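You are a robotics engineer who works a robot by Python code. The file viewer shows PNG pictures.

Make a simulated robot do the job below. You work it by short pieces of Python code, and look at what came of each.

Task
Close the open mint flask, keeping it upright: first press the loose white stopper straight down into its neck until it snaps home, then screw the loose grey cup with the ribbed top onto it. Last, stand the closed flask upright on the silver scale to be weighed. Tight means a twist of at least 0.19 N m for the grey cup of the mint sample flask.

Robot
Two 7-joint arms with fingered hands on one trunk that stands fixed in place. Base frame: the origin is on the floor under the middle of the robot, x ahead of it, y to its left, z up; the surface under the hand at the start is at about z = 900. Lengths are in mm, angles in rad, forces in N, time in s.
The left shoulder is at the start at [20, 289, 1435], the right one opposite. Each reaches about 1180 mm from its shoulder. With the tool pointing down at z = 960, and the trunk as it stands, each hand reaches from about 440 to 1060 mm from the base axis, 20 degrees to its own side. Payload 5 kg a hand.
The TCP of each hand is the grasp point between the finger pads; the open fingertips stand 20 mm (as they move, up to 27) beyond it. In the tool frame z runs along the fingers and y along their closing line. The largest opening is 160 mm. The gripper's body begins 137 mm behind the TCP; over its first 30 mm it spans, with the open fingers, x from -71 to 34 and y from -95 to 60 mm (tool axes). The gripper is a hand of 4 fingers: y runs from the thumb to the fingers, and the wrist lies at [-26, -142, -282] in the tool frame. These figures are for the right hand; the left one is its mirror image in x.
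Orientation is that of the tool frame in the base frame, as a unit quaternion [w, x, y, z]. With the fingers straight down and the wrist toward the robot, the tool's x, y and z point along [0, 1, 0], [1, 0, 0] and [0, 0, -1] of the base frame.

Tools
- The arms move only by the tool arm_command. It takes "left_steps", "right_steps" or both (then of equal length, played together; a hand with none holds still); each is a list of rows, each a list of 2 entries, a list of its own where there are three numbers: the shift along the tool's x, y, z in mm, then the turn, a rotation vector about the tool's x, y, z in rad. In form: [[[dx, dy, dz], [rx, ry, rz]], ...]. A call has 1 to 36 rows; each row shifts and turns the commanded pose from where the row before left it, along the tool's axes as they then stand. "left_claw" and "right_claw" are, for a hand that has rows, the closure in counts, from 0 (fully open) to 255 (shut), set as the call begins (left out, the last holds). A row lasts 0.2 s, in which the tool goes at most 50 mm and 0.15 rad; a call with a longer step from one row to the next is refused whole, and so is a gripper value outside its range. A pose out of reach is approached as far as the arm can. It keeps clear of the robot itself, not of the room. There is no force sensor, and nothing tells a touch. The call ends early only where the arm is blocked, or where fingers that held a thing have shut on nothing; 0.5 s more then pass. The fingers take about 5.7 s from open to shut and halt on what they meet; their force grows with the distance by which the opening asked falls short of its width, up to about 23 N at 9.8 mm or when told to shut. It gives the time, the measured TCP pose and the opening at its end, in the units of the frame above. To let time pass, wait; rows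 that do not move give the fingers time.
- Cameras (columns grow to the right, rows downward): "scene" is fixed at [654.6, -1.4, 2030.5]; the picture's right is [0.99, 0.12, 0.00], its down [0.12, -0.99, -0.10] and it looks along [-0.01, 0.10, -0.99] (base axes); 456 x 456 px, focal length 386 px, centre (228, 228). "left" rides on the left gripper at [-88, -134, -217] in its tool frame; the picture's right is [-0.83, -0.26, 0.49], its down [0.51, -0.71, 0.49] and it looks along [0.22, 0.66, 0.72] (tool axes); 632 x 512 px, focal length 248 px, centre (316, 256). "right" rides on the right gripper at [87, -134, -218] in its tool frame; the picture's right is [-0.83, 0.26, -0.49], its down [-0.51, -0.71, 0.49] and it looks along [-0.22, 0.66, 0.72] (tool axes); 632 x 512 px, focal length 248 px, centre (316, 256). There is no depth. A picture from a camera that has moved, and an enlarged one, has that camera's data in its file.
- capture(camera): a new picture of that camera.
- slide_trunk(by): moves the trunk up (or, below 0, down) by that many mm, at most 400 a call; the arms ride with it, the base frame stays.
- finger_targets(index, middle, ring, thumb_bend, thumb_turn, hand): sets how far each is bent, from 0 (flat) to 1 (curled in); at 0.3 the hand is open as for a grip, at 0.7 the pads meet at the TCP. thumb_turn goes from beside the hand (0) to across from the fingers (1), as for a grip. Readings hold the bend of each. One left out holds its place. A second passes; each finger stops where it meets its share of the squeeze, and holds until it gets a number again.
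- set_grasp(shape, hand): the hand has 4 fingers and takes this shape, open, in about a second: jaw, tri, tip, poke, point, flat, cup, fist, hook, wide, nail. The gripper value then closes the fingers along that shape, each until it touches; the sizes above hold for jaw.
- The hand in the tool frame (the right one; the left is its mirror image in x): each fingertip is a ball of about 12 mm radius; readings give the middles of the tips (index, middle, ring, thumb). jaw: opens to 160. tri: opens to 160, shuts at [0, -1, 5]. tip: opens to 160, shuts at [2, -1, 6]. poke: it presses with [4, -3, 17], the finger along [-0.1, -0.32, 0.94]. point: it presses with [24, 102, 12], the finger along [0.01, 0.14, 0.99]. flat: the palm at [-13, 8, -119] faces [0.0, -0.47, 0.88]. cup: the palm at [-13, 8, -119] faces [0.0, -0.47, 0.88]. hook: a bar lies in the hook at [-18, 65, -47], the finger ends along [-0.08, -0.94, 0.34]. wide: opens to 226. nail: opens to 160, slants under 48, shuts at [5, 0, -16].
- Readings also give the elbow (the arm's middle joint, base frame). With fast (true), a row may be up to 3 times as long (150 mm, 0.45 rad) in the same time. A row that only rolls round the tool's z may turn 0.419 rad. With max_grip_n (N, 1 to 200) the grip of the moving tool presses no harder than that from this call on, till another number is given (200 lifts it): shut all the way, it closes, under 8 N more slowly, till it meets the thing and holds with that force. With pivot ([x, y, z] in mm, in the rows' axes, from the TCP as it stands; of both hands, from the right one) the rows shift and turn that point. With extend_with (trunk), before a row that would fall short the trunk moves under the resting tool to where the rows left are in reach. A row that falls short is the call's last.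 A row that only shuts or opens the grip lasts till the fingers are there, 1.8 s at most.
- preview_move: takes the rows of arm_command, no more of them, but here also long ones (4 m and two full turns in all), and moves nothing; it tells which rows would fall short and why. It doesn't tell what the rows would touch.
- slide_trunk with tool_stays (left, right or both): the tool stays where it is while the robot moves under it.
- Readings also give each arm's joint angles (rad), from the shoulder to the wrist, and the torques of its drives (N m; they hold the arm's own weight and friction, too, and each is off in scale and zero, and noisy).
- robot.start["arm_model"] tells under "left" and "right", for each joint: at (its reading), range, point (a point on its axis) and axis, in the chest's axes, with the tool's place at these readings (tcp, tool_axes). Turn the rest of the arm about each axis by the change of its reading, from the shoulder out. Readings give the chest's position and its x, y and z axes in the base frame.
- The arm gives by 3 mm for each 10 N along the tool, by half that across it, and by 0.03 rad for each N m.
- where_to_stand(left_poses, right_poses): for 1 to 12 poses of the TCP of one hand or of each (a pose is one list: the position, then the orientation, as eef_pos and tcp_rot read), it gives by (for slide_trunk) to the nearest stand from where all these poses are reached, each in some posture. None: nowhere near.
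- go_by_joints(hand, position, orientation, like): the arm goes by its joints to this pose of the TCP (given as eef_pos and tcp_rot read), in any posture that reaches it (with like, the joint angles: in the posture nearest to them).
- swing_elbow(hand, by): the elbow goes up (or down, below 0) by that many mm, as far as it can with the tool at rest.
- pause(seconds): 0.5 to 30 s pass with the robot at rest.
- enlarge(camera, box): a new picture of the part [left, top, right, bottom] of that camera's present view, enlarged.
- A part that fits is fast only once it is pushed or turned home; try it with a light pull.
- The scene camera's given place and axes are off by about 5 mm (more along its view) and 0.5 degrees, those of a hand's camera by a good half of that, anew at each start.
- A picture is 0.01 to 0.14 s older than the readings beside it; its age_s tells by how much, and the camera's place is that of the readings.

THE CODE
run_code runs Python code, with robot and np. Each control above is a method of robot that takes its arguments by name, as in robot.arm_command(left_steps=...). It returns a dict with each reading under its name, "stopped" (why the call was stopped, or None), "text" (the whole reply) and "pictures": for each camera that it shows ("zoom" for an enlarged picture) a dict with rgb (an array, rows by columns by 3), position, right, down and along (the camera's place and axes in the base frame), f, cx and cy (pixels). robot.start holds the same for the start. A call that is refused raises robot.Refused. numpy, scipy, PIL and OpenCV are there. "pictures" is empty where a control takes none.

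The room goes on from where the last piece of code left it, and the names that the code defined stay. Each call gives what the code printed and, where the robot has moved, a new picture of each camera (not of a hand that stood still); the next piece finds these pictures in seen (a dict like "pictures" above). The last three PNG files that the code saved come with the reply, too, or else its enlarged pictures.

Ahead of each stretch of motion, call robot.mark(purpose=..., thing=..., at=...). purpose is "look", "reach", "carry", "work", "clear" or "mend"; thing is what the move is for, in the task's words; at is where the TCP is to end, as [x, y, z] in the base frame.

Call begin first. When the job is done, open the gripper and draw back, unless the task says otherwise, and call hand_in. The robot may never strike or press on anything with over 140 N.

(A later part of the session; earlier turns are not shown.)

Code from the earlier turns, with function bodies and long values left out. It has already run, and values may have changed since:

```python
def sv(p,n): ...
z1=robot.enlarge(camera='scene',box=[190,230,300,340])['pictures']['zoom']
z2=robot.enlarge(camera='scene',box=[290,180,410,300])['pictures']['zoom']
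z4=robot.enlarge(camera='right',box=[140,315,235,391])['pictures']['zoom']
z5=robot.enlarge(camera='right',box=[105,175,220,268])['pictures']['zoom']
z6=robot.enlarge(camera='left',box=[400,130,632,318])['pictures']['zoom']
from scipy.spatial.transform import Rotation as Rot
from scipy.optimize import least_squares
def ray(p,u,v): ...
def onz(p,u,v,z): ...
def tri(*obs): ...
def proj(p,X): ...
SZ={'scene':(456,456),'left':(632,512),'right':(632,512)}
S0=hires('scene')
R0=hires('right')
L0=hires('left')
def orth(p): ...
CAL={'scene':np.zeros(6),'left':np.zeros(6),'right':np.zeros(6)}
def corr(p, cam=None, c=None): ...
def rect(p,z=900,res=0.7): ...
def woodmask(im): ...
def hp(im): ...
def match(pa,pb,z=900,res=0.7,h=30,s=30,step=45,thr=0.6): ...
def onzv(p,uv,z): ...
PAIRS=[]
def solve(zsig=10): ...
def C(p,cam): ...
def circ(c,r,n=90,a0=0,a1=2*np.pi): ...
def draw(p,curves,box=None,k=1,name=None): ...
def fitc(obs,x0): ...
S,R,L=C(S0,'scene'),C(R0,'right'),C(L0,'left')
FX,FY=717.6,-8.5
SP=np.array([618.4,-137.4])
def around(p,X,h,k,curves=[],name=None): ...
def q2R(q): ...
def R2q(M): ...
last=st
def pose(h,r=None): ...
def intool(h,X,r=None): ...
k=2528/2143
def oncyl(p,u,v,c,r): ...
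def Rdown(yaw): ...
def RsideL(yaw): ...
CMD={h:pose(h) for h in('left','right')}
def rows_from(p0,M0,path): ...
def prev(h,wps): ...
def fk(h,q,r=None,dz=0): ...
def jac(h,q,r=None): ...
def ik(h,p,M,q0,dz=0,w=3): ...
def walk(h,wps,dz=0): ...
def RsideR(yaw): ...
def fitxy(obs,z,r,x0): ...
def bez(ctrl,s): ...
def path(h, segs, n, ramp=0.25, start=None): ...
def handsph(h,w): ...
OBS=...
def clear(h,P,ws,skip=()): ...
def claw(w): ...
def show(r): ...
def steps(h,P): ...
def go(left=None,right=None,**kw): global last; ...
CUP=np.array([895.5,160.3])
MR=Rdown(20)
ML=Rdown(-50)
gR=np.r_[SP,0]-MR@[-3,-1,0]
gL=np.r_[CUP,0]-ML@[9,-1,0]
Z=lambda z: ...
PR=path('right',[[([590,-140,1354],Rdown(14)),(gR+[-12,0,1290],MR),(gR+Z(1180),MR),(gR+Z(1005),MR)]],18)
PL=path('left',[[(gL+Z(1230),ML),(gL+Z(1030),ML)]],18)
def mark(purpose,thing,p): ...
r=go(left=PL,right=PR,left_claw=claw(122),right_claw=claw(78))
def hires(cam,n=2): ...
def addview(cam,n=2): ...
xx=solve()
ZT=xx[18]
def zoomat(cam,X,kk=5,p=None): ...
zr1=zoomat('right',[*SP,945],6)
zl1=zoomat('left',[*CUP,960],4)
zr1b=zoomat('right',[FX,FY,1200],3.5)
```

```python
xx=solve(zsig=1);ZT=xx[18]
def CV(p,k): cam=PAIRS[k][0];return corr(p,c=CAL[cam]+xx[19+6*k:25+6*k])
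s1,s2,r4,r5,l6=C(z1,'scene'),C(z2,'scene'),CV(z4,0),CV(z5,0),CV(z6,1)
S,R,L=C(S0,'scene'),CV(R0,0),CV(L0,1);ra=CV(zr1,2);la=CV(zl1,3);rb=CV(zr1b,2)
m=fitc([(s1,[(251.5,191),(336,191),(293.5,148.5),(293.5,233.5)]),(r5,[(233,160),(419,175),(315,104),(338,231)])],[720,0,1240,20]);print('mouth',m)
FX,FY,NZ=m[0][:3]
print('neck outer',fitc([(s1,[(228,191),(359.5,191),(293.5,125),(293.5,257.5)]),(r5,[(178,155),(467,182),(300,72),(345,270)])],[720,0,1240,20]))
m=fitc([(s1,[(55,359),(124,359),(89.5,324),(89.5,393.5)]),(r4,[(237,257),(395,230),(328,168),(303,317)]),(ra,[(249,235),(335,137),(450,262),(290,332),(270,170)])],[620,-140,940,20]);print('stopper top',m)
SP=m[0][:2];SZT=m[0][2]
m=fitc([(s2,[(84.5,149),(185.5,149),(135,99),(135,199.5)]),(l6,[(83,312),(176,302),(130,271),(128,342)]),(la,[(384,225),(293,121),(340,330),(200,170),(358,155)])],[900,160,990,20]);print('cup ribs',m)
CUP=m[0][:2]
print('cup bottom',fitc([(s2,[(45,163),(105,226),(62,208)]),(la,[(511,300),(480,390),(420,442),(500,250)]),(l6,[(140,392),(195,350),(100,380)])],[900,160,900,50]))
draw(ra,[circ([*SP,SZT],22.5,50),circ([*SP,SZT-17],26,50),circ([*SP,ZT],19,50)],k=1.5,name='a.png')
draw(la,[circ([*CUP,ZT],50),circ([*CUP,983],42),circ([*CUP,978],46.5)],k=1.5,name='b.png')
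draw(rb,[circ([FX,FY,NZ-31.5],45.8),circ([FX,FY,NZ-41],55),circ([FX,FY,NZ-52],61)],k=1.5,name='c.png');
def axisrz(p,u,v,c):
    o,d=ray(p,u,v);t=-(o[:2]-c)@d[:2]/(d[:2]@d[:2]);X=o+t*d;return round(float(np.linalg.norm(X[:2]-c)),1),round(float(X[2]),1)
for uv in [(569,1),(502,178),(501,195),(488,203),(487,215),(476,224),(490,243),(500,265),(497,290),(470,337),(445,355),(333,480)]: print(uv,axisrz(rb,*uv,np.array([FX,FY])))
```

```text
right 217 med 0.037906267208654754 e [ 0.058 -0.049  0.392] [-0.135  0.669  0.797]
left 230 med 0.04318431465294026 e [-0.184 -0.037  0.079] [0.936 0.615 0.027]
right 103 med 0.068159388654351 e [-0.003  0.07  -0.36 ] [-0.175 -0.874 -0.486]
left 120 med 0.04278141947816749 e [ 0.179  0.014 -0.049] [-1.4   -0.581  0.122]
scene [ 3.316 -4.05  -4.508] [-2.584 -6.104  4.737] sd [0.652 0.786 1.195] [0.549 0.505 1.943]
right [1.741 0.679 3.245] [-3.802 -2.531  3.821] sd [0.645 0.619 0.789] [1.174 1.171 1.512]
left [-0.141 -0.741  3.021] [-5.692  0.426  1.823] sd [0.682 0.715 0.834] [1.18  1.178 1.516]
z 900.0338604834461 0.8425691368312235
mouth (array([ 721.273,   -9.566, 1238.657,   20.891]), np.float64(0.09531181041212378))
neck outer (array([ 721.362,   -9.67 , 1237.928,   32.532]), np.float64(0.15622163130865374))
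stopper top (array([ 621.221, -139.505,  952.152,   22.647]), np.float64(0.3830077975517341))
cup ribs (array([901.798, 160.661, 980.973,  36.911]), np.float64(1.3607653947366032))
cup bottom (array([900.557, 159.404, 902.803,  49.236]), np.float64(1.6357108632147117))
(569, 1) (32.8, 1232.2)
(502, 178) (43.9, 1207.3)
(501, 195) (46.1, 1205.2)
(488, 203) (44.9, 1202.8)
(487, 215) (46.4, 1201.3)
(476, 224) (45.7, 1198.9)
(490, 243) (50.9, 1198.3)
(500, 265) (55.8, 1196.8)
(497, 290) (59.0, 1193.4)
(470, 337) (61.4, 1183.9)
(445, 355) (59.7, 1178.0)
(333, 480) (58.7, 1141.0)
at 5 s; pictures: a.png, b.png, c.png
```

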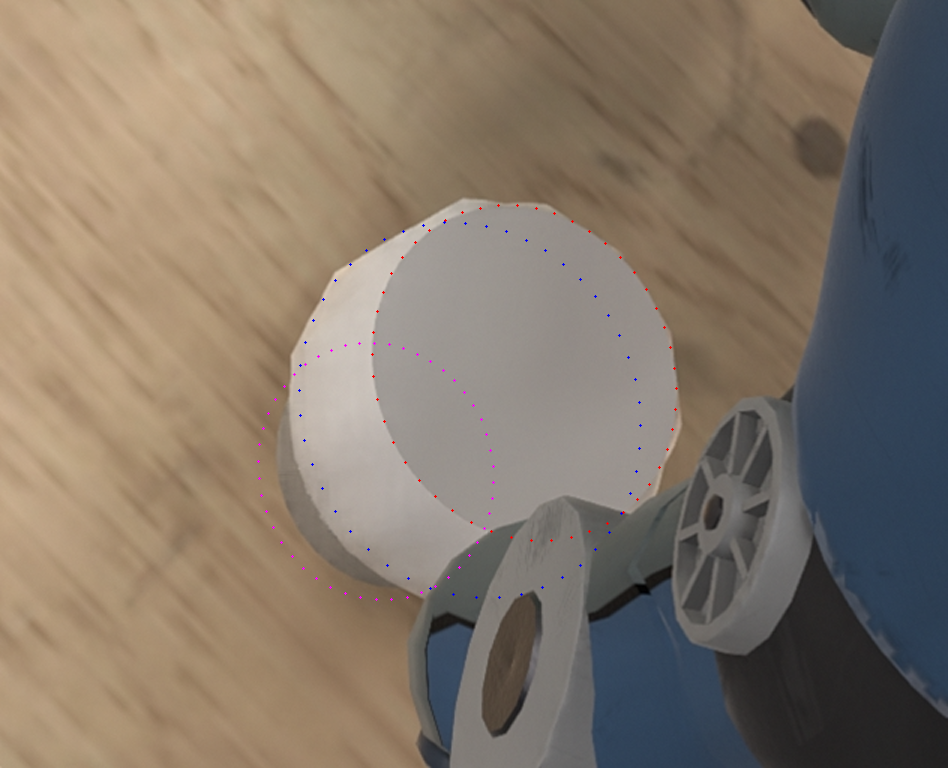

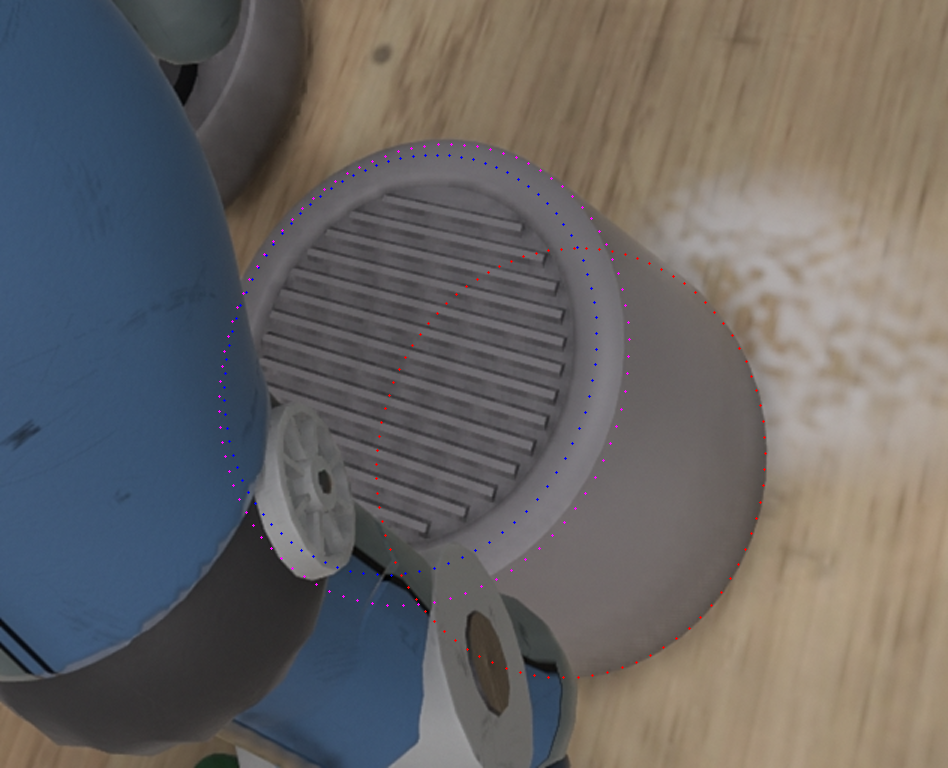

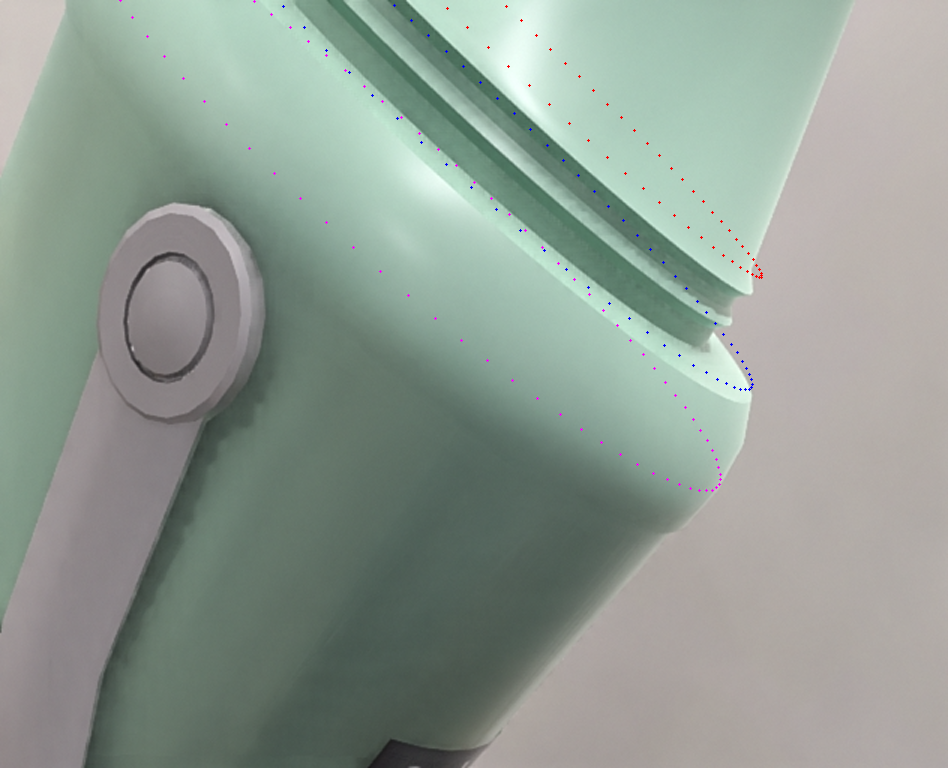

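```python
CUP=np.array([901.5,160.2])
OBS.update({'mint':(FX,FY,65,1200),'neck':(FX,FY,42,1239),'pink':(733,-269,65,1200),'pinkcup':(733,-269,51,1285)})
def err(h): return pose(h)[0]-CMD[h][0]
eR,eL=err('right'),err('left')
gR=np.r_[SP,949]-MR@[-3.5,0.3,0]-eR;gL=np.r_[CUP,972]-ML@[9.5,0,0]-eL
PR=path('right',[[(gR,MR)]],6,.4);PL=path('left',[[(gL,ML)]],6,.4)
print(clear('right',PR,78))
mark('reach','white stopper (right hand) and grey cup (left hand)',gR+eR)
go(left=PL,right=PR)
print(intool('right',[*SP,SZT]),intool('left',[*CUP,982]))
if np.linalg.norm(intool('right',[*SP,SZT])[:2]-[-3.5,.3])<2 and np.linalg.norm(intool('left',[*CUP,982])[:2]-[9.5,0])<2:
    go(left=[CMD['left']],right=[CMD['right']],left_claw=255,right_claw=255,max_grip_n=12)
```

```text
{'mint': (33, 2, 4), 'neck': (56, 2, 4), 'pink': (33, 3, 28), 'pinkcup': (47, 3, 28), 'black': (153, 2, 25)}
t 6.4 stopped None
left [893.1 155.1 970.7] err [-0.1 -0.1 -0.8] [-2. -1.  2.] w 121.8 tips [[-9.5, 72.9, 7.9], [19.6, 74.6, 6.2], [48.5, 74.2, -0.9], [0.0, -74.4, 5.5]] 
   q [1.665, 0.274, 0.719, 0.873, -0.295, -0.532, -0.949] tau [68.76, 3.52, 20.42, -11.82, 0.82, 2.3, -0.62]
right [ 619.5 -136.1  949.8] err [ 1.7 -1.7  1.1] [ 2. -4. -1.] w 77.2 tips [[9.7, 51.1, 6.9], [-19.5, 51.0, 5.6], [-47.8, 52.6, -0.3], [0.6, -53.1, 4.8]] 
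   q [2.145, -0.211, 0.044, 2.046, -0.272, 0.59, 0.157] tau [41.33, 7.18, -2.1, -8.79, 0.17, 3.7, 0.11]
chest [13.0, 1.8, 1433.1]
[-3.786  0.466 -2.352] [  9.702   1.536 -11.304]
t 9.5 stopped None
left [892.4 156.  972.7] err [-0.8  0.8  1.2] [-1. -3.  4.] w 83.7 tips [[-10.1, 53.0, 6.1], [20.0, 54.8, 5.9], [47.9, 47.1, 0.0], [-1.6, -56.7, 5.2]] 
   q [1.672, 0.276, 0.716, 0.887, -0.295, -0.524, -0.944] tau [68.73, 2.16, 20.48, -10.51, 0.89, 2.27, -0.61]
right [ 619.6 -136.4  949.3] err [ 1.8 -2.   0.6] [ 2. -4. -1.] w 37.5 tips [[10.7, 28.5, 6.4], [-19.4, 29.8, 5.9], [-47.8, 23.2, 0.2], [-0.3, -36.5, 5.2]] 
   q [2.143, -0.211, 0.042, 2.044, -0.272, 0.59, 0.157] tau [42.41, 7.09, -1.71, -9.31, 0.22, 3.78, 0.19]
chest [12.7, 1.8, 1433.1]
at 9 s; pictures: scene, right, left
```

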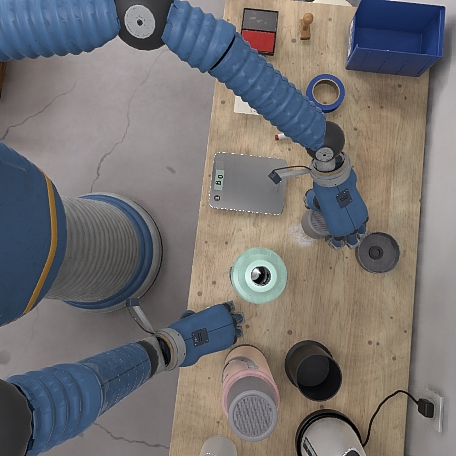

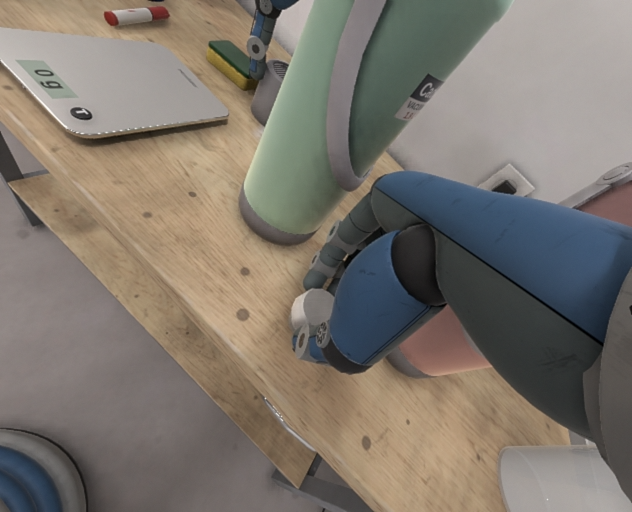

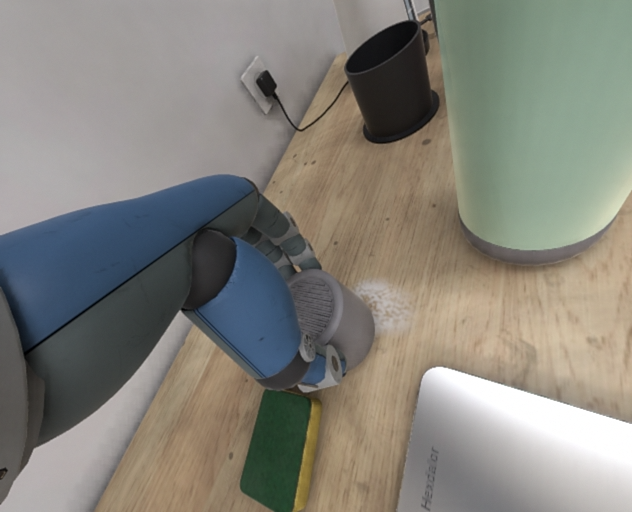

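```python
R2=addview('right');L2=addview('left');xx=solve(zsig=1);ZT=xx[18]
zr2=zoomat('right',[*SP,945],5);zl2=zoomat('left',[*CUP,950],3.5)
ra2=CV(zr2,4);la2=CV(zl2,5);grip_state=last
draw(ra2,[circ([*SP,SZT],22.5,50),circ([*SP,SZT-21],26,50),circ([*SP,ZT],16.5,50)],k=1.5,name='a.png')
draw(la2,[circ([*CUP,ZT],50),circ([*CUP,981],36.9),circ([*CUP,978],46.5)],k=1.5,name='b.png');
```

```text
right 66
left 132
right 217 med 0.03893591633796234 e [ 0.076 -0.153  0.519] [0.686 0.544 0.313]
left 230 med 0.04526327107072348 e [-0.238 -0.063  0.104] [0.756 1.32  0.308]
right 103 med 0.06390274321125844 e [-0.141 -0.116 -0.052] [ 0.592 -1.027 -0.999]
left 120 med 0.042638360025353705 e [0.333 0.013 0.018] [-1.67   0.233  0.422]
right 66 med 0.06630761160789689 e [ 0.117  0.294 -0.441] [-1.673  0.319  1.08 ]
left 132 med 0.039021273087371355 e [-0.11   0.029 -0.094] [ 0.501 -1.556 -0.565]
scene [ 3.084 -4.185 -5.07 ] [-2.543 -5.911  5.411] sd [0.601 0.716 1.098] [0.492 0.476 1.884]
right [1.664 0.829 2.642] [-4.898 -2.037  4.837] sd [0.594 0.574 0.736] [1.089 1.083 1.438]
left [-0.482 -0.669  2.831] [-5.093 -0.057  2.033] sd [0.614 0.679 0.797] [1.086 1.091 1.437]
z 899.9634219572174 0.8344358962794498
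at 9 s; pictures: a.png, b.png
```

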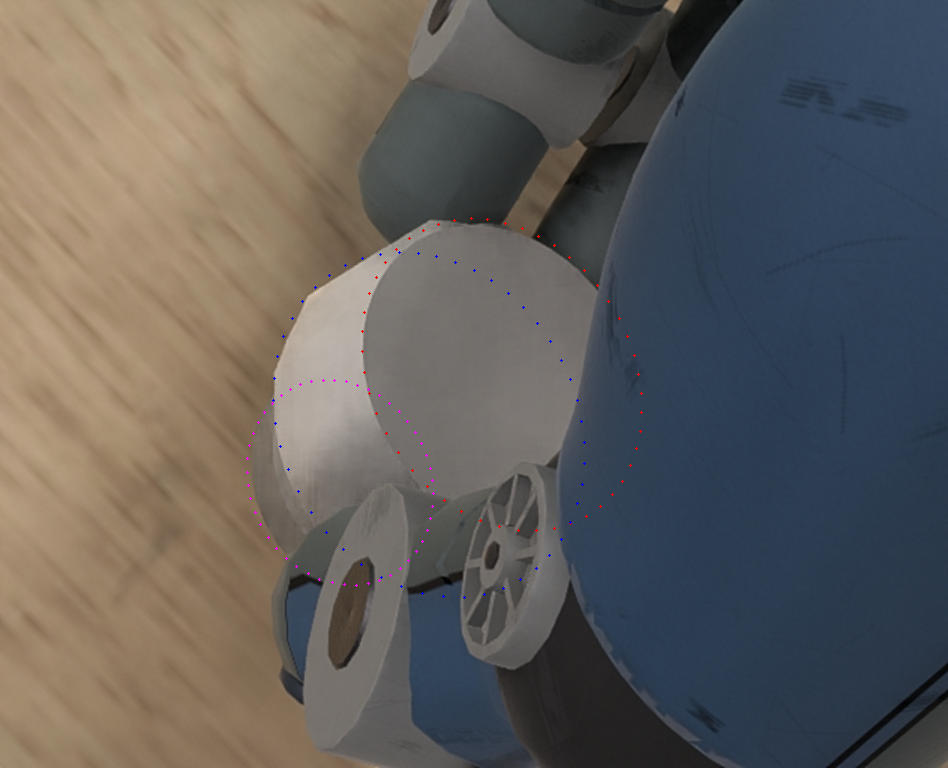

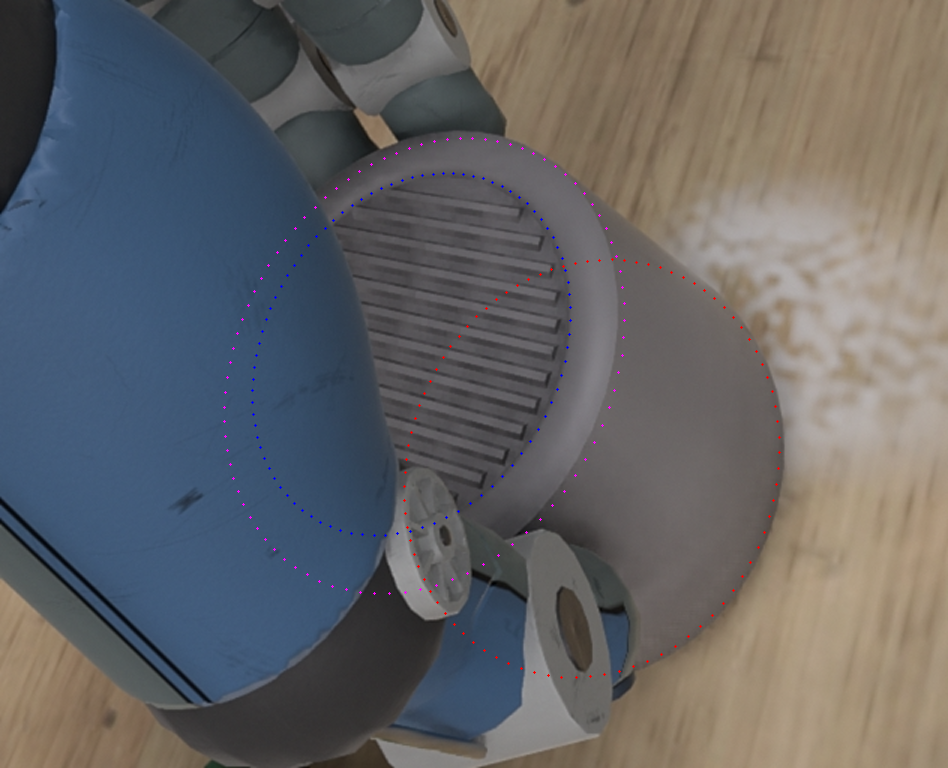

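```python
s1,r5=C(z1,'scene'),CV(z5,0)
m=fitc([(s1,[(251.5,191),(336,191),(293.5,148.5),(293.5,233.5)]),(r5,[(233,160),(419,175),(315,104),(338,231)])],[720,0,1240,20]);print('mouth',m)
FX,FY=m[0][:2];NZ=1238.2
ST_T=intool('right',[*SP,ZT]);CUP_T=intool('left',[*CUP,ZT]);print(ST_T,CUP_T)
CAMT={h:(intool(h,C(p,h)['position']),pose(h)[1].T@orth(C(p,h))) for h,p in(('right',R2),('left',L2))}
def vcam(h,p,M):
    A=M@CAMT[h][1];return dict(position=p+M@CAMT[h][0],right=A[:,0],down=A[:,1],along=A[:,2],f=247.7,cx=316,cy=256)
tR=np.array([FX,FY,NZ+12])-MR@ST_T
tL=np.array([890,156,1215.])
print(proj(vcam('left',tL,ML),[[FX,FY,NZ],[FX,FY,NZ+64]]))
pR=CMD['right'][0]
PR=path('right',[[(np.r_[pR[:2],1230],MR)],[(np.r_[pR[:2],1350],MR),(tR+Z(50),MR),(tR,MR)]],18)
PL=path('left',[[(tL,ML)]],18)
print(steps('right',PR),clear('right',PR,45))
print([(round(np.hypot(*((p+M@ST_T)[:2]-[FX,FY]))),round((p+M@ST_T)[2]-NZ)) for p,M in PR[8:]])
r=robot.preview_move(left_steps=rows_from(*CMD['left'],PL),right_steps=rows_from(*CMD['right'],PR));print(r['text'])
if 'every row is in reach' in r['text']:
    mark('carry','white stopper to the neck of the mint flask',tR)
    go(left=PL,right=PR)
```

```text
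mouth (array([ 721.153,   -9.523, 1238.803,   20.902]), np.float64(0.09566354128998))
[-3.504  0.246 49.336] [ 9.573  2.486 72.755]
[[532.667 149.508]
 [547.562  69.298]]
(np.float64(38.2), np.float64(0.0)) {'mint': (35, 4, 6), 'neck': (36, 17, 0), 'pink': (33, 0, 28), 'pinkcup': (47, 0, 28), 'black': (157, 0, 27)}
[(164, -80), (163, -42), (151, -6), (125, 22), (91, 39), (53, 44), (24, 39), (6, 27), (0, 16), (0, 12)]
every row is in reach
left fingertips at the last pose, as now bent (base frame): [[915.0, 109.0, 1211.0], [939.0, 126.0, 1211.0], [955.0, 150.0, 1217.0], [851.0, 199.0, 1212.0]]
right fingertips at the last pose, as now bent (base frame): [[743.0, 12.0, 1294.0], [754.0, -15.0, 1295.0], [757.0, -45.0, 1301.0], [685.0, -20.0, 1295.0]]
t 14.3 stopped None
left [ 888.5  157.7 1217. ] err [-1.5  1.7  2. ] [-2. -1.  2.] w 83.7 tips [[-10.1, 53.0, 6.1], [20.0, 54.8, 5.9], [47.9, 47.1, 0.0], [-1.6, -56.7, 5.2]] 
   q [2.044, 0.293, 0.642, 1.007, -0.278, -0.728, -0.782] tau [66.43, 3.95, 20.49, -13.07, 0.98, 2.64, -0.53]
right [ 718.6   -8.1 1300.9] err [-1.1 -1.8  1.4] [ 2. -4. -1.] w 36.7 tips [[10.7, 28.5, 6.4], [-19.4, 29.8, 5.9], [-47.8, 23.2, 0.2], [-0.3, -36.5, 5.2]] 
   q [2.644, -0.101, 0.372, 1.719, -0.335, -0.276, 0.286] tau [41.87, 15.26, 3.26, -20.75, -0.23, 3.57, 0.07]
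chest [12.4, 1.7, 1433.9]
at 14 s; pictures: scene, right, left
```

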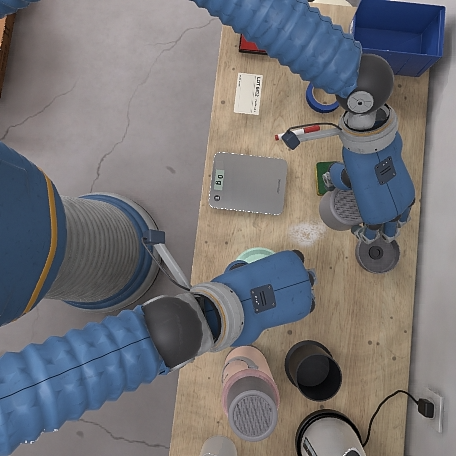

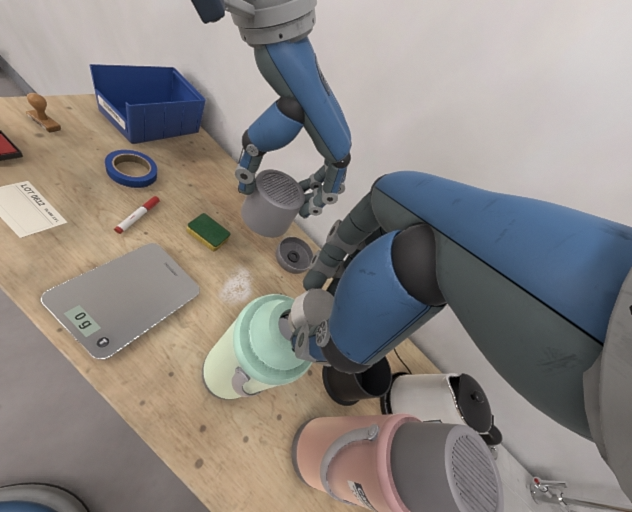

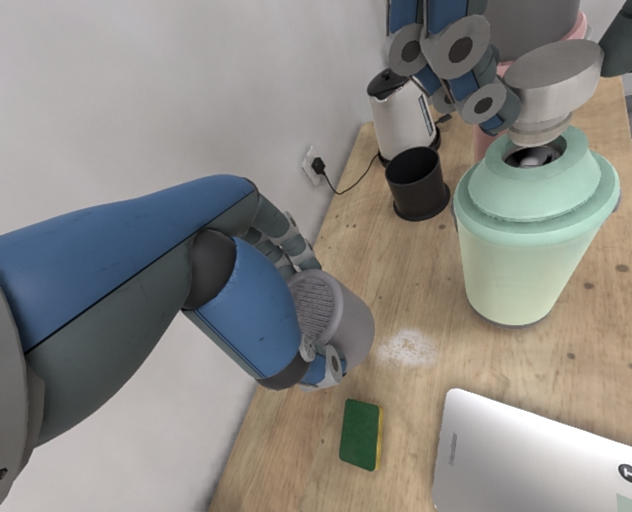

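```python
R3=addview('right');L3=addview('left');xx=solve(zsig=1);ZT=xx[18]
zr3=zoomat('right',[FX,FY,NZ+10],5);zl3=zoomat('left',[FX,FY,NZ+25],3);zr3c=zoomat('right',[900,160,1185],5)
ra3=CV(zr3,6);la3=CV(zl3,7);rc3=CV(zr3c,6)
def held(h,T,prof,n=60):
    p,M=pose(h);M0=pose(h,grip_state)[1];D=M@M0.T
    return [p+M@T+circ([0,0,z],r,n)@D.T for z,r in prof]
SPROF=[(0,16.5),(31,26),(52.1,22.5)];CPROF=[(0,50),(81,36.9),(78,46.5)]
cur=[circ([FX,FY,NZ],20.9,60),circ([FX,FY,NZ],32.5,60)]+held('right',ST_T,SPROF)
draw(ra3,cur,k=1.5,name='a.png');draw(la3,cur,k=1.8,name='b.png');draw(rc3,held('left',CUP_T,CPROF),k=1.3,name='c.png')
print(pose('right')[0]+pose('right')[1]@ST_T,FX,FY)
```

```text
right 184
left 163
right 217 med 0.0398178526759807 e [-0.087 -0.014  0.772] [0.555 0.59  0.114]
left 230 med 0.04403072951168952 e [-0.132  0.04   0.291] [0.691 1.582 0.254]
right 103 med 0.06493030201508532 e [-0.165 -0.045  0.004] [ 0.59  -0.92  -1.146]
left 120 med 0.042214153071938654 e [0.316 0.068 0.044] [-1.57   0.42   0.292]
right 66 med 0.06553909492660637 e [ 0.12   0.345 -0.419] [-1.67   0.41   0.944]
left 132 med 0.03787995722677806 e [-0.147  0.058 -0.107] [ 0.61  -1.377 -0.692]
right 184 med 0.05053011522642237 e [ 0.18  -0.262 -0.33 ] [ 0.111 -0.239  0.522]
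left 163 med 0.037788160280587846 e [-0.042 -0.193 -0.198] [-0.137 -0.624  0.348]
scene [ 3.202 -3.921 -4.16 ] [-2.477 -6.115  5.891] sd [0.563 0.615 1.028] [0.417 0.446 1.481]
right [1.546 0.809 2.707] [-5.165 -1.957  5.321] sd [0.562 0.558 0.707] [0.883 0.896 1.159]
left [-0.132 -0.898  3.025] [-4.989  0.028  2.485] sd [0.583 0.621 0.744] [0.894 0.882 1.16 ]
z 900.0513274836022 0.8330954573480447
[ 720.221  -11.205 1251.563] 721.1527508994822 -9.523399918899354
at 14 s; pictures: a.png, b.png, c.png
```

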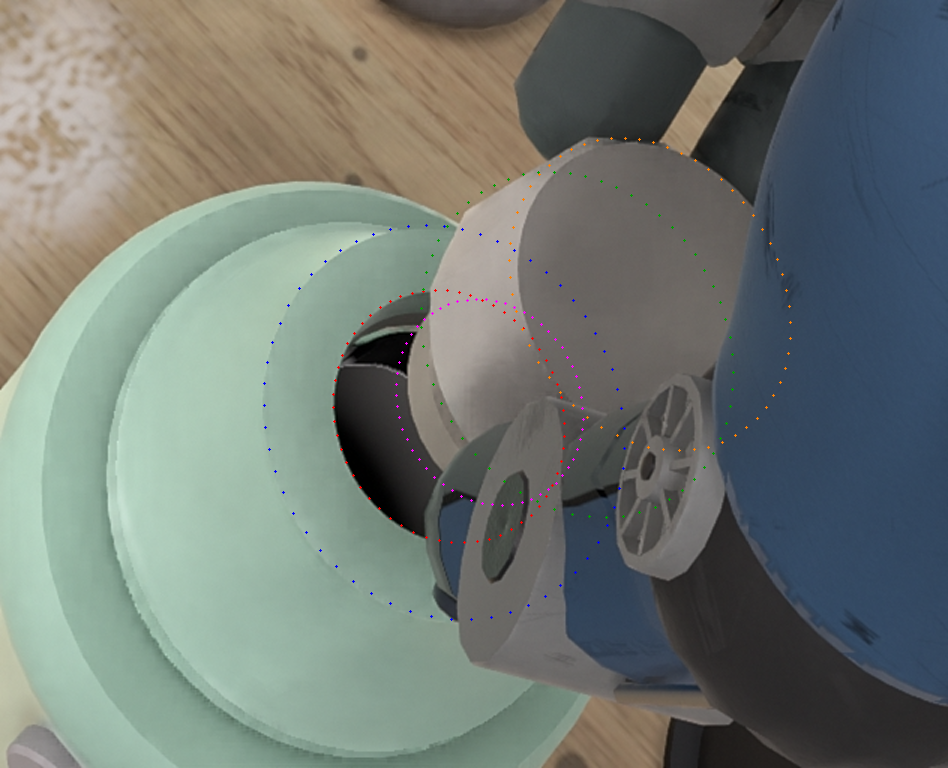

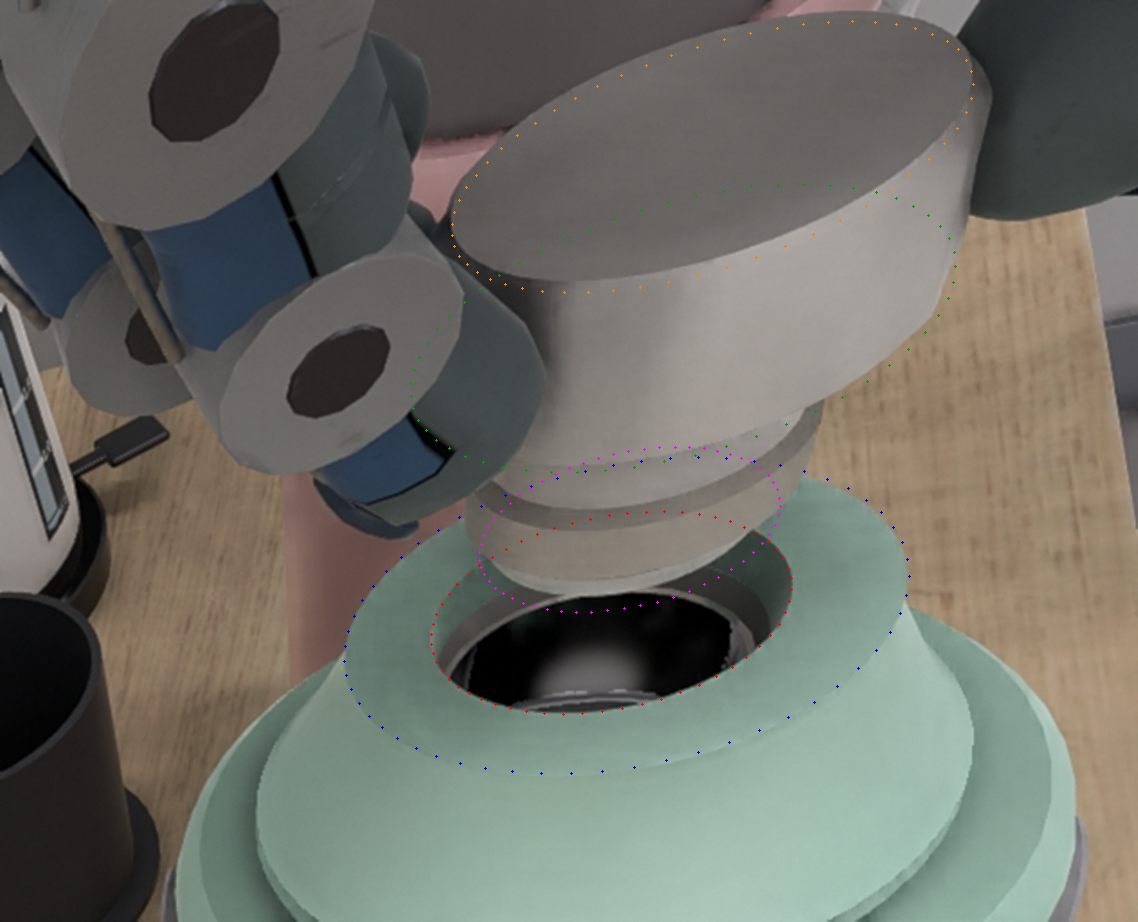

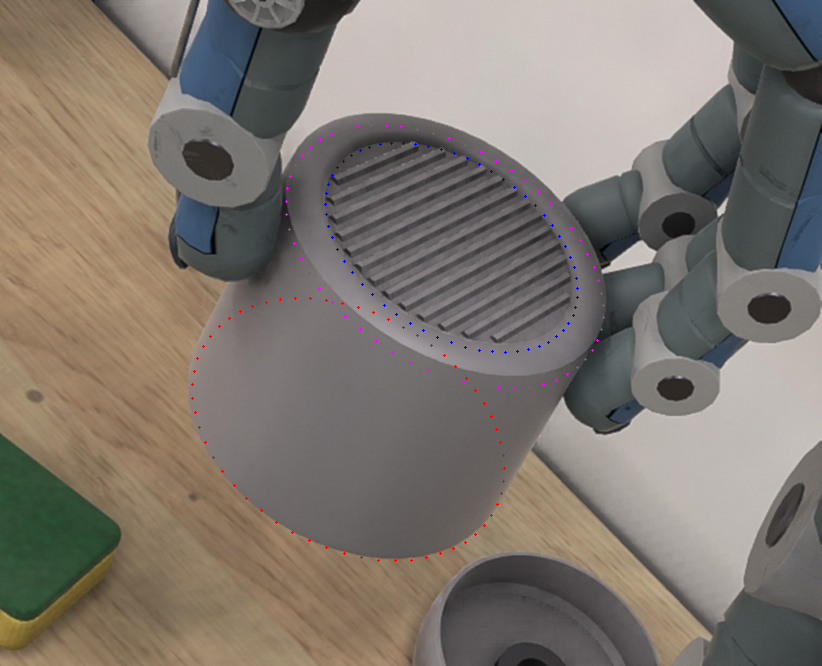

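```python
def circres(p,uv,c,n,r):
    uv=np.array(uv,float);d=p['along']+np.outer((uv[:,0]-p['cx'])/p['f'],p['right'])+np.outer((uv[:,1]-p['cy'])/p['f'],p['down'])
    X=p['position']+d*(((c-p['position'])@n)/(d@n))[:,None];return np.linalg.norm(X-c,axis=1)-r
A=lambda l,k:np.array(l,float)/k
topL=A([(448,215),(480,262),(560,279),(650,270),(750,245),(850,203),(930,148),(972,70),(940,27),(850,11),(750,26),(650,58),(550,108),(480,160)],1.8)
topR=A([(519,262),(532,200),(570,157),(625,141),(690,158),(750,207),(528,335),(555,392)],1.5)
g1L=A([(471,497),(510,520),(580,530),(660,520),(740,491),(800,447),(822,410)],1.8);g1R=A([(422,370),(428,415),(447,452)],1.5)
g2L=A([(485,552),(530,574),(590,580),(660,571),(730,543),(790,497)],1.8);g2R=A([(408,385),(413,345),(414,428),(435,472)],1.5)
def f(x):
    c=x[:3];n=np.r_[x[3:5],1];n/=np.linalg.norm(n)
    return np.concatenate([circres(la3,topL,c,n,x[5]),circres(ra3,topR,c,n,x[5]),circres(la3,g1L,c-n*x[6],n,x[7]),circres(ra3,g1R,c-n*x[6],n,x[7]),circres(la3,g2L,c-n*x[8],n,x[9]),circres(ra3,g2R,c-n*x[8],n,x[9])])
s=least_squares(f,[720,-11,1303,0,0,22.6,42,19,48,19]);print(s.x,np.abs(s.fun).max())
x=s.x;n=np.r_[x[3:5],1];STB=x[:3]-n*52.1;print('bottom',STB,intool('right',STB),'top',intool('right',x[:3]))
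m=fitc([(la3,A([(433,640),(470,694),(565,714),(680,692),(760,645),(792,582),(760,535),(460,585)],1.8)),(ra3,A([(334,405),(350,468),(400,526),(350,335),(400,297)],1.5))],[720,-10,1238,21]);print(m)
```

```text
[ 720.098  -13.198 1303.735   -0.001   -0.028   22.987   37.459   18.962   46.364   17.942] 1.2068816358007375
bottom [ 720.149  -11.76  1251.635] [-4.002 -0.01  49.263] top [-5.301 -0.319 -2.84 ]
(array([ 721.042,   -9.334, 1238.341,   20.802]), np.float64(0.3765336467985243))
at 14 s; pictures: none, as the robot has not moved
```

```python
FX,FY,NZ=721.1,-9.4,1238.3
p0=CMD['right'][0];p1=p0+[0.7,2.6,0]
PR=[(np.r_[p1[:2],z],MR) for z in (1297,1293,1288,1282,1276,1271,1267,1264)]
mark('work','press the white stopper into the neck',PR[-1][0])
go(right=PR,right_claw=255,max_grip_n=200)
def neckviews():
    global ra,la
    ra=C(zoomat('right',[FX,FY,NZ+5],5),'right');la=CV(zoomat('left',[FX,FY,NZ+5],3.5),7)
    cur=[circ([FX,FY,NZ],20.9,60),circ([FX,FY,NZ],32.5,60)]+held('right',ST_T,SPROF[1:])
    draw(ra,cur,k=1.2,name='a.png');draw(la,cur,k=1.6,name='b.png')
neckviews()
```

```text
t 16.2 stopped None
left [ 889.   158.2 1217. ] err [-1.   2.2  2. ] [-2. -1.  2.] w 83.7 tips [[-10.1, 53.0, 6.1], [20.0, 54.8, 5.9], [47.9, 47.1, 0.0], [-1.6, -56.7, 5.2]] 
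   q [2.037, 0.29, 0.644, 0.997, -0.276, -0.733, -0.784] tau [65.95, 1.8, 20.92, -12.66, 1.06, 2.58, -0.52]
right [ 724.3   -2.8 1277.7] err [ 3.9  0.9 13.7] [  1. -23.   2.] w 38.1 tips [[10.5, 28.2, 5.2], [-19.1, 27.5, 3.8], [-48.2, 21.6, -0.1], [0.9, -36.3, 5.7]] 
   q [2.615, -0.134, 0.351, 1.73, -0.332, -0.206, 0.297] tau [26.36, 9.96, -0.96, -11.38, -0.43, 0.33, -0.2]
chest [10.2, 3.1, 1433.1]
at 16 s; pictures: scene, right, a.png, b.png
```

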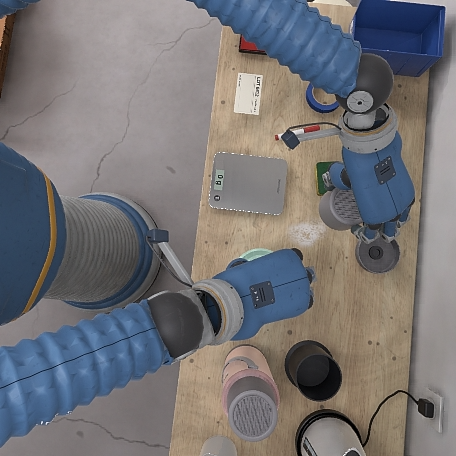

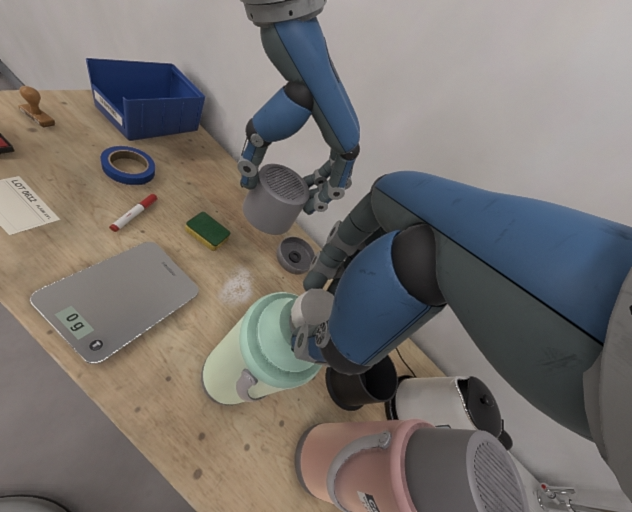

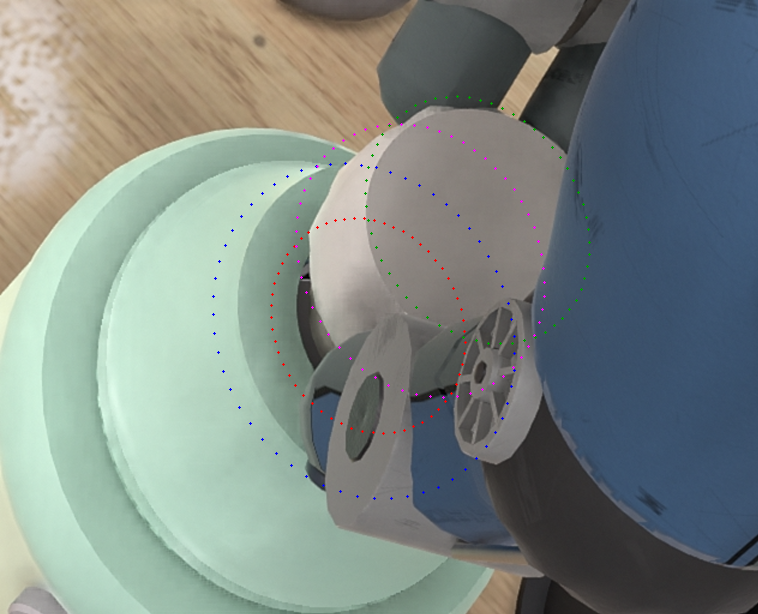

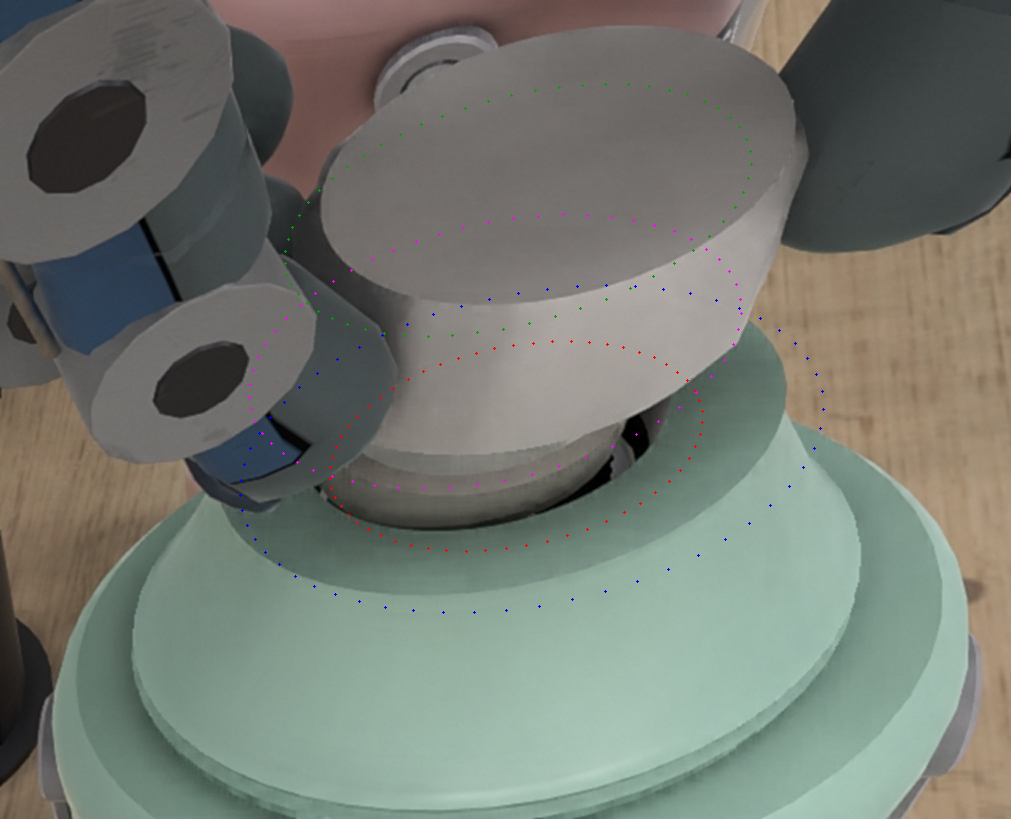

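```python
def fitplane(obs,x0,rs):
    def f(x):
        n=np.r_[x[3:5],1];n/=np.linalg.norm(n)
        return np.concatenate([circres(p,uv,x[:3]+n*rs[j][0],n,rs[j][1]) for p,uv,j in obs])
    s=least_squares(f,x0);return s.x,np.abs(s.fun).max()
topL=A([(321,208),(345,262),(410,295),(490,303),(600,288),(700,250),(770,190),(796,125),(770,65),(700,34),(620,27),(520,44),(420,85),(350,140)],1.6)
topR=A([(366,208),(380,150),(415,117),(465,108),(520,124),(558,152),(378,272),(400,308)],1.2)
print('stopper',fitplane([(la,topL,0),(ra,topR,0)],[722,-8,1280,0,0],[(0,22.7)]))
nL=A([(222,510),(260,555),(340,586),(430,595),(550,580),(660,540),(740,482),(786,400),(775,345)],1.6)
nR=A([(237,305),(250,240),(290,185),(250,385),(290,450)],1.2)
mL=A([(325,500),(370,523),(440,530),(540,514),(620,478),(668,415)],1.6);mR=A([(296,305),(301,268),(305,350),(318,374)],1.2)
tL_=A([(133,650),(170,730),(280,790),(440,811),(600,785),(740,718),(835,630),(860,550)],1.6);tR_=A([(103,375),(125,280),(190,195),(280,162),(125,465),(200,555),(330,605)],1.2)
print('neck',fitplane([(la,nL,0),(ra,nR,0),(la,mL,1),(ra,mR,1),(la,tL_,2),(ra,tR_,2)],[722,-8,1238,0,0],[(0,32.5),(0,20.85),(-32.7,46.1)]))
def force(h,r,r0):
    J=jac(h,r[h+'_joint angles'],r);dt=np.array(r[h+'_joint torques'])-np.array(r0)
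    return np.linalg.lstsq(J[:3].T,dt,rcond=None)[0]
TAU0=[41.87, 15.26, 3.26, -20.75, -0.23, 3.57, 0.07]
print('force',force('right',last,TAU0))
Lb=CV(hires('left'),7);Rb=C(hires('right'),'right')
draw(Lb,[circ([FX,FY,ZT],57),circ([FX,FY,1186],61.4)],[860,0,1264,720],1.5,'a.png');draw(Rb,[circ([FX,FY,ZT],57),circ([FX,FY,1186],61.4)],[360,520,760,860],2,'b.png');
```

```text
stopper (array([ 722.183,   -7.768, 1284.064,   -0.079,    0.081]), np.float64(0.6060797128350437))
neck (array([ 724.416,  -12.365, 1239.32 ,   -0.004,    0.001]), np.float64(1.4208668613709463))
force [  4.865  -2.269 -23.708]
at 16 s; pictures: a.png, b.png
```

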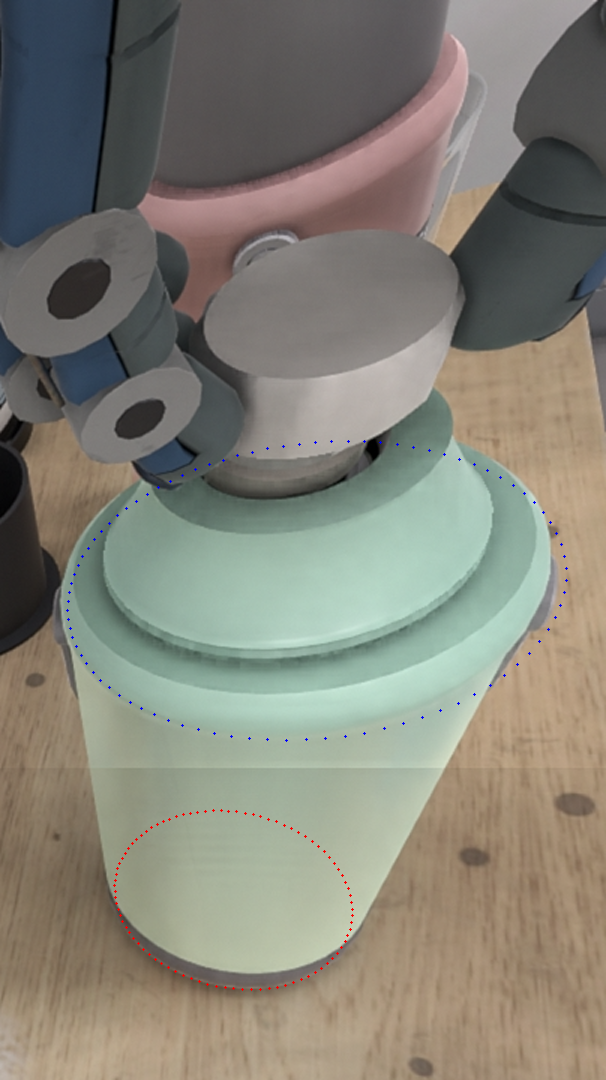

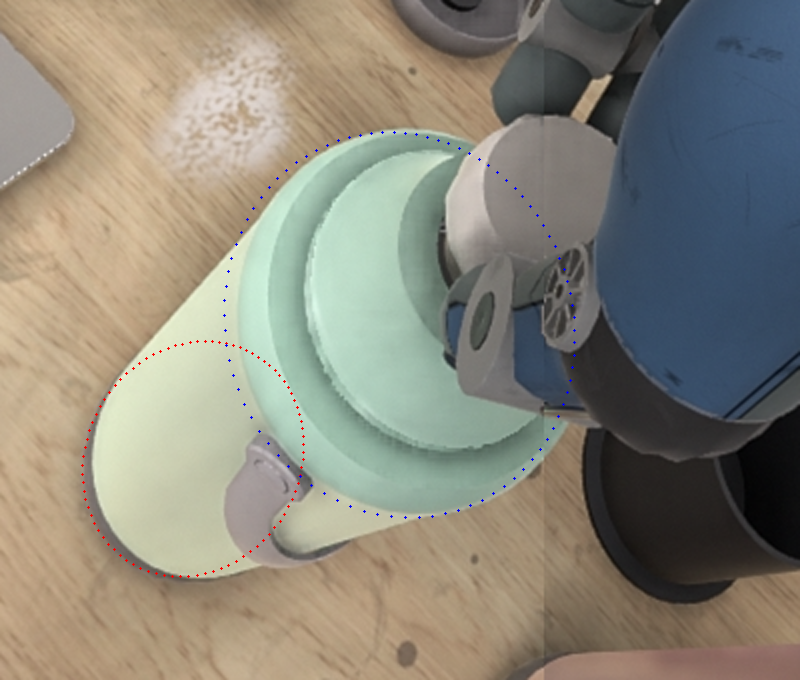

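```python
def locate(cam):
    # per-view pose of a hand camera from the table grain
    p=hires(cam);Sc=C(S0,'scene');m=match(Sc,C(p,cam),z=ZT,s=14)
    if len(m)<8: print(cam,'few matches',len(m));return CAL[cam].copy(),p
    Pw=onzv(Sc,m[:,:2],ZT)
    def res(e):
        d=(Pw-onzv(corr(p,c=CAL[cam]+e),m[:,2:4],ZT))[:,:2].ravel()/0.3
        return np.r_[d/np.sqrt(1+(d/2)**2)**0.9,e/np.r_[[0.5]*3,[0.002]*3]]
    s=least_squares(res,np.zeros(6),x_scale=[1,1,1,.002,.002,.002]);print(cam,len(m),s.x[:3],s.x[3:]*1000)
    return CAL[cam]+s.x,p
cR,pRr=locate('right');cL,pLl=locate('left')
lz=corr(zoomat('left',[FX+3,FY,NZ+3],7),c=cL);rz=corr(zoomat('right',[FX+3,FY+5,NZ+10],8),c=cR)
draw(lz,[],k=2,name='a.png');draw(rz,[],k=1.6,name='b.png')
r5=CV(z5,0)
draw(r5,[circ([FX,FY,NZ],20.85),circ([FX,FY,NZ-8],20.85),circ([FX,FY,NZ-13],19.5)],[200,80,450,260],4,'c.png');
```

```text
right 182 [-0.607  0.354  0.676] [ 0.182 -1.402  0.857]
left 162 [-0.238  1.137 -0.265] [ 0.013 -0.322  0.271]
at 16 s; pictures: a.png, b.png, c.png
```

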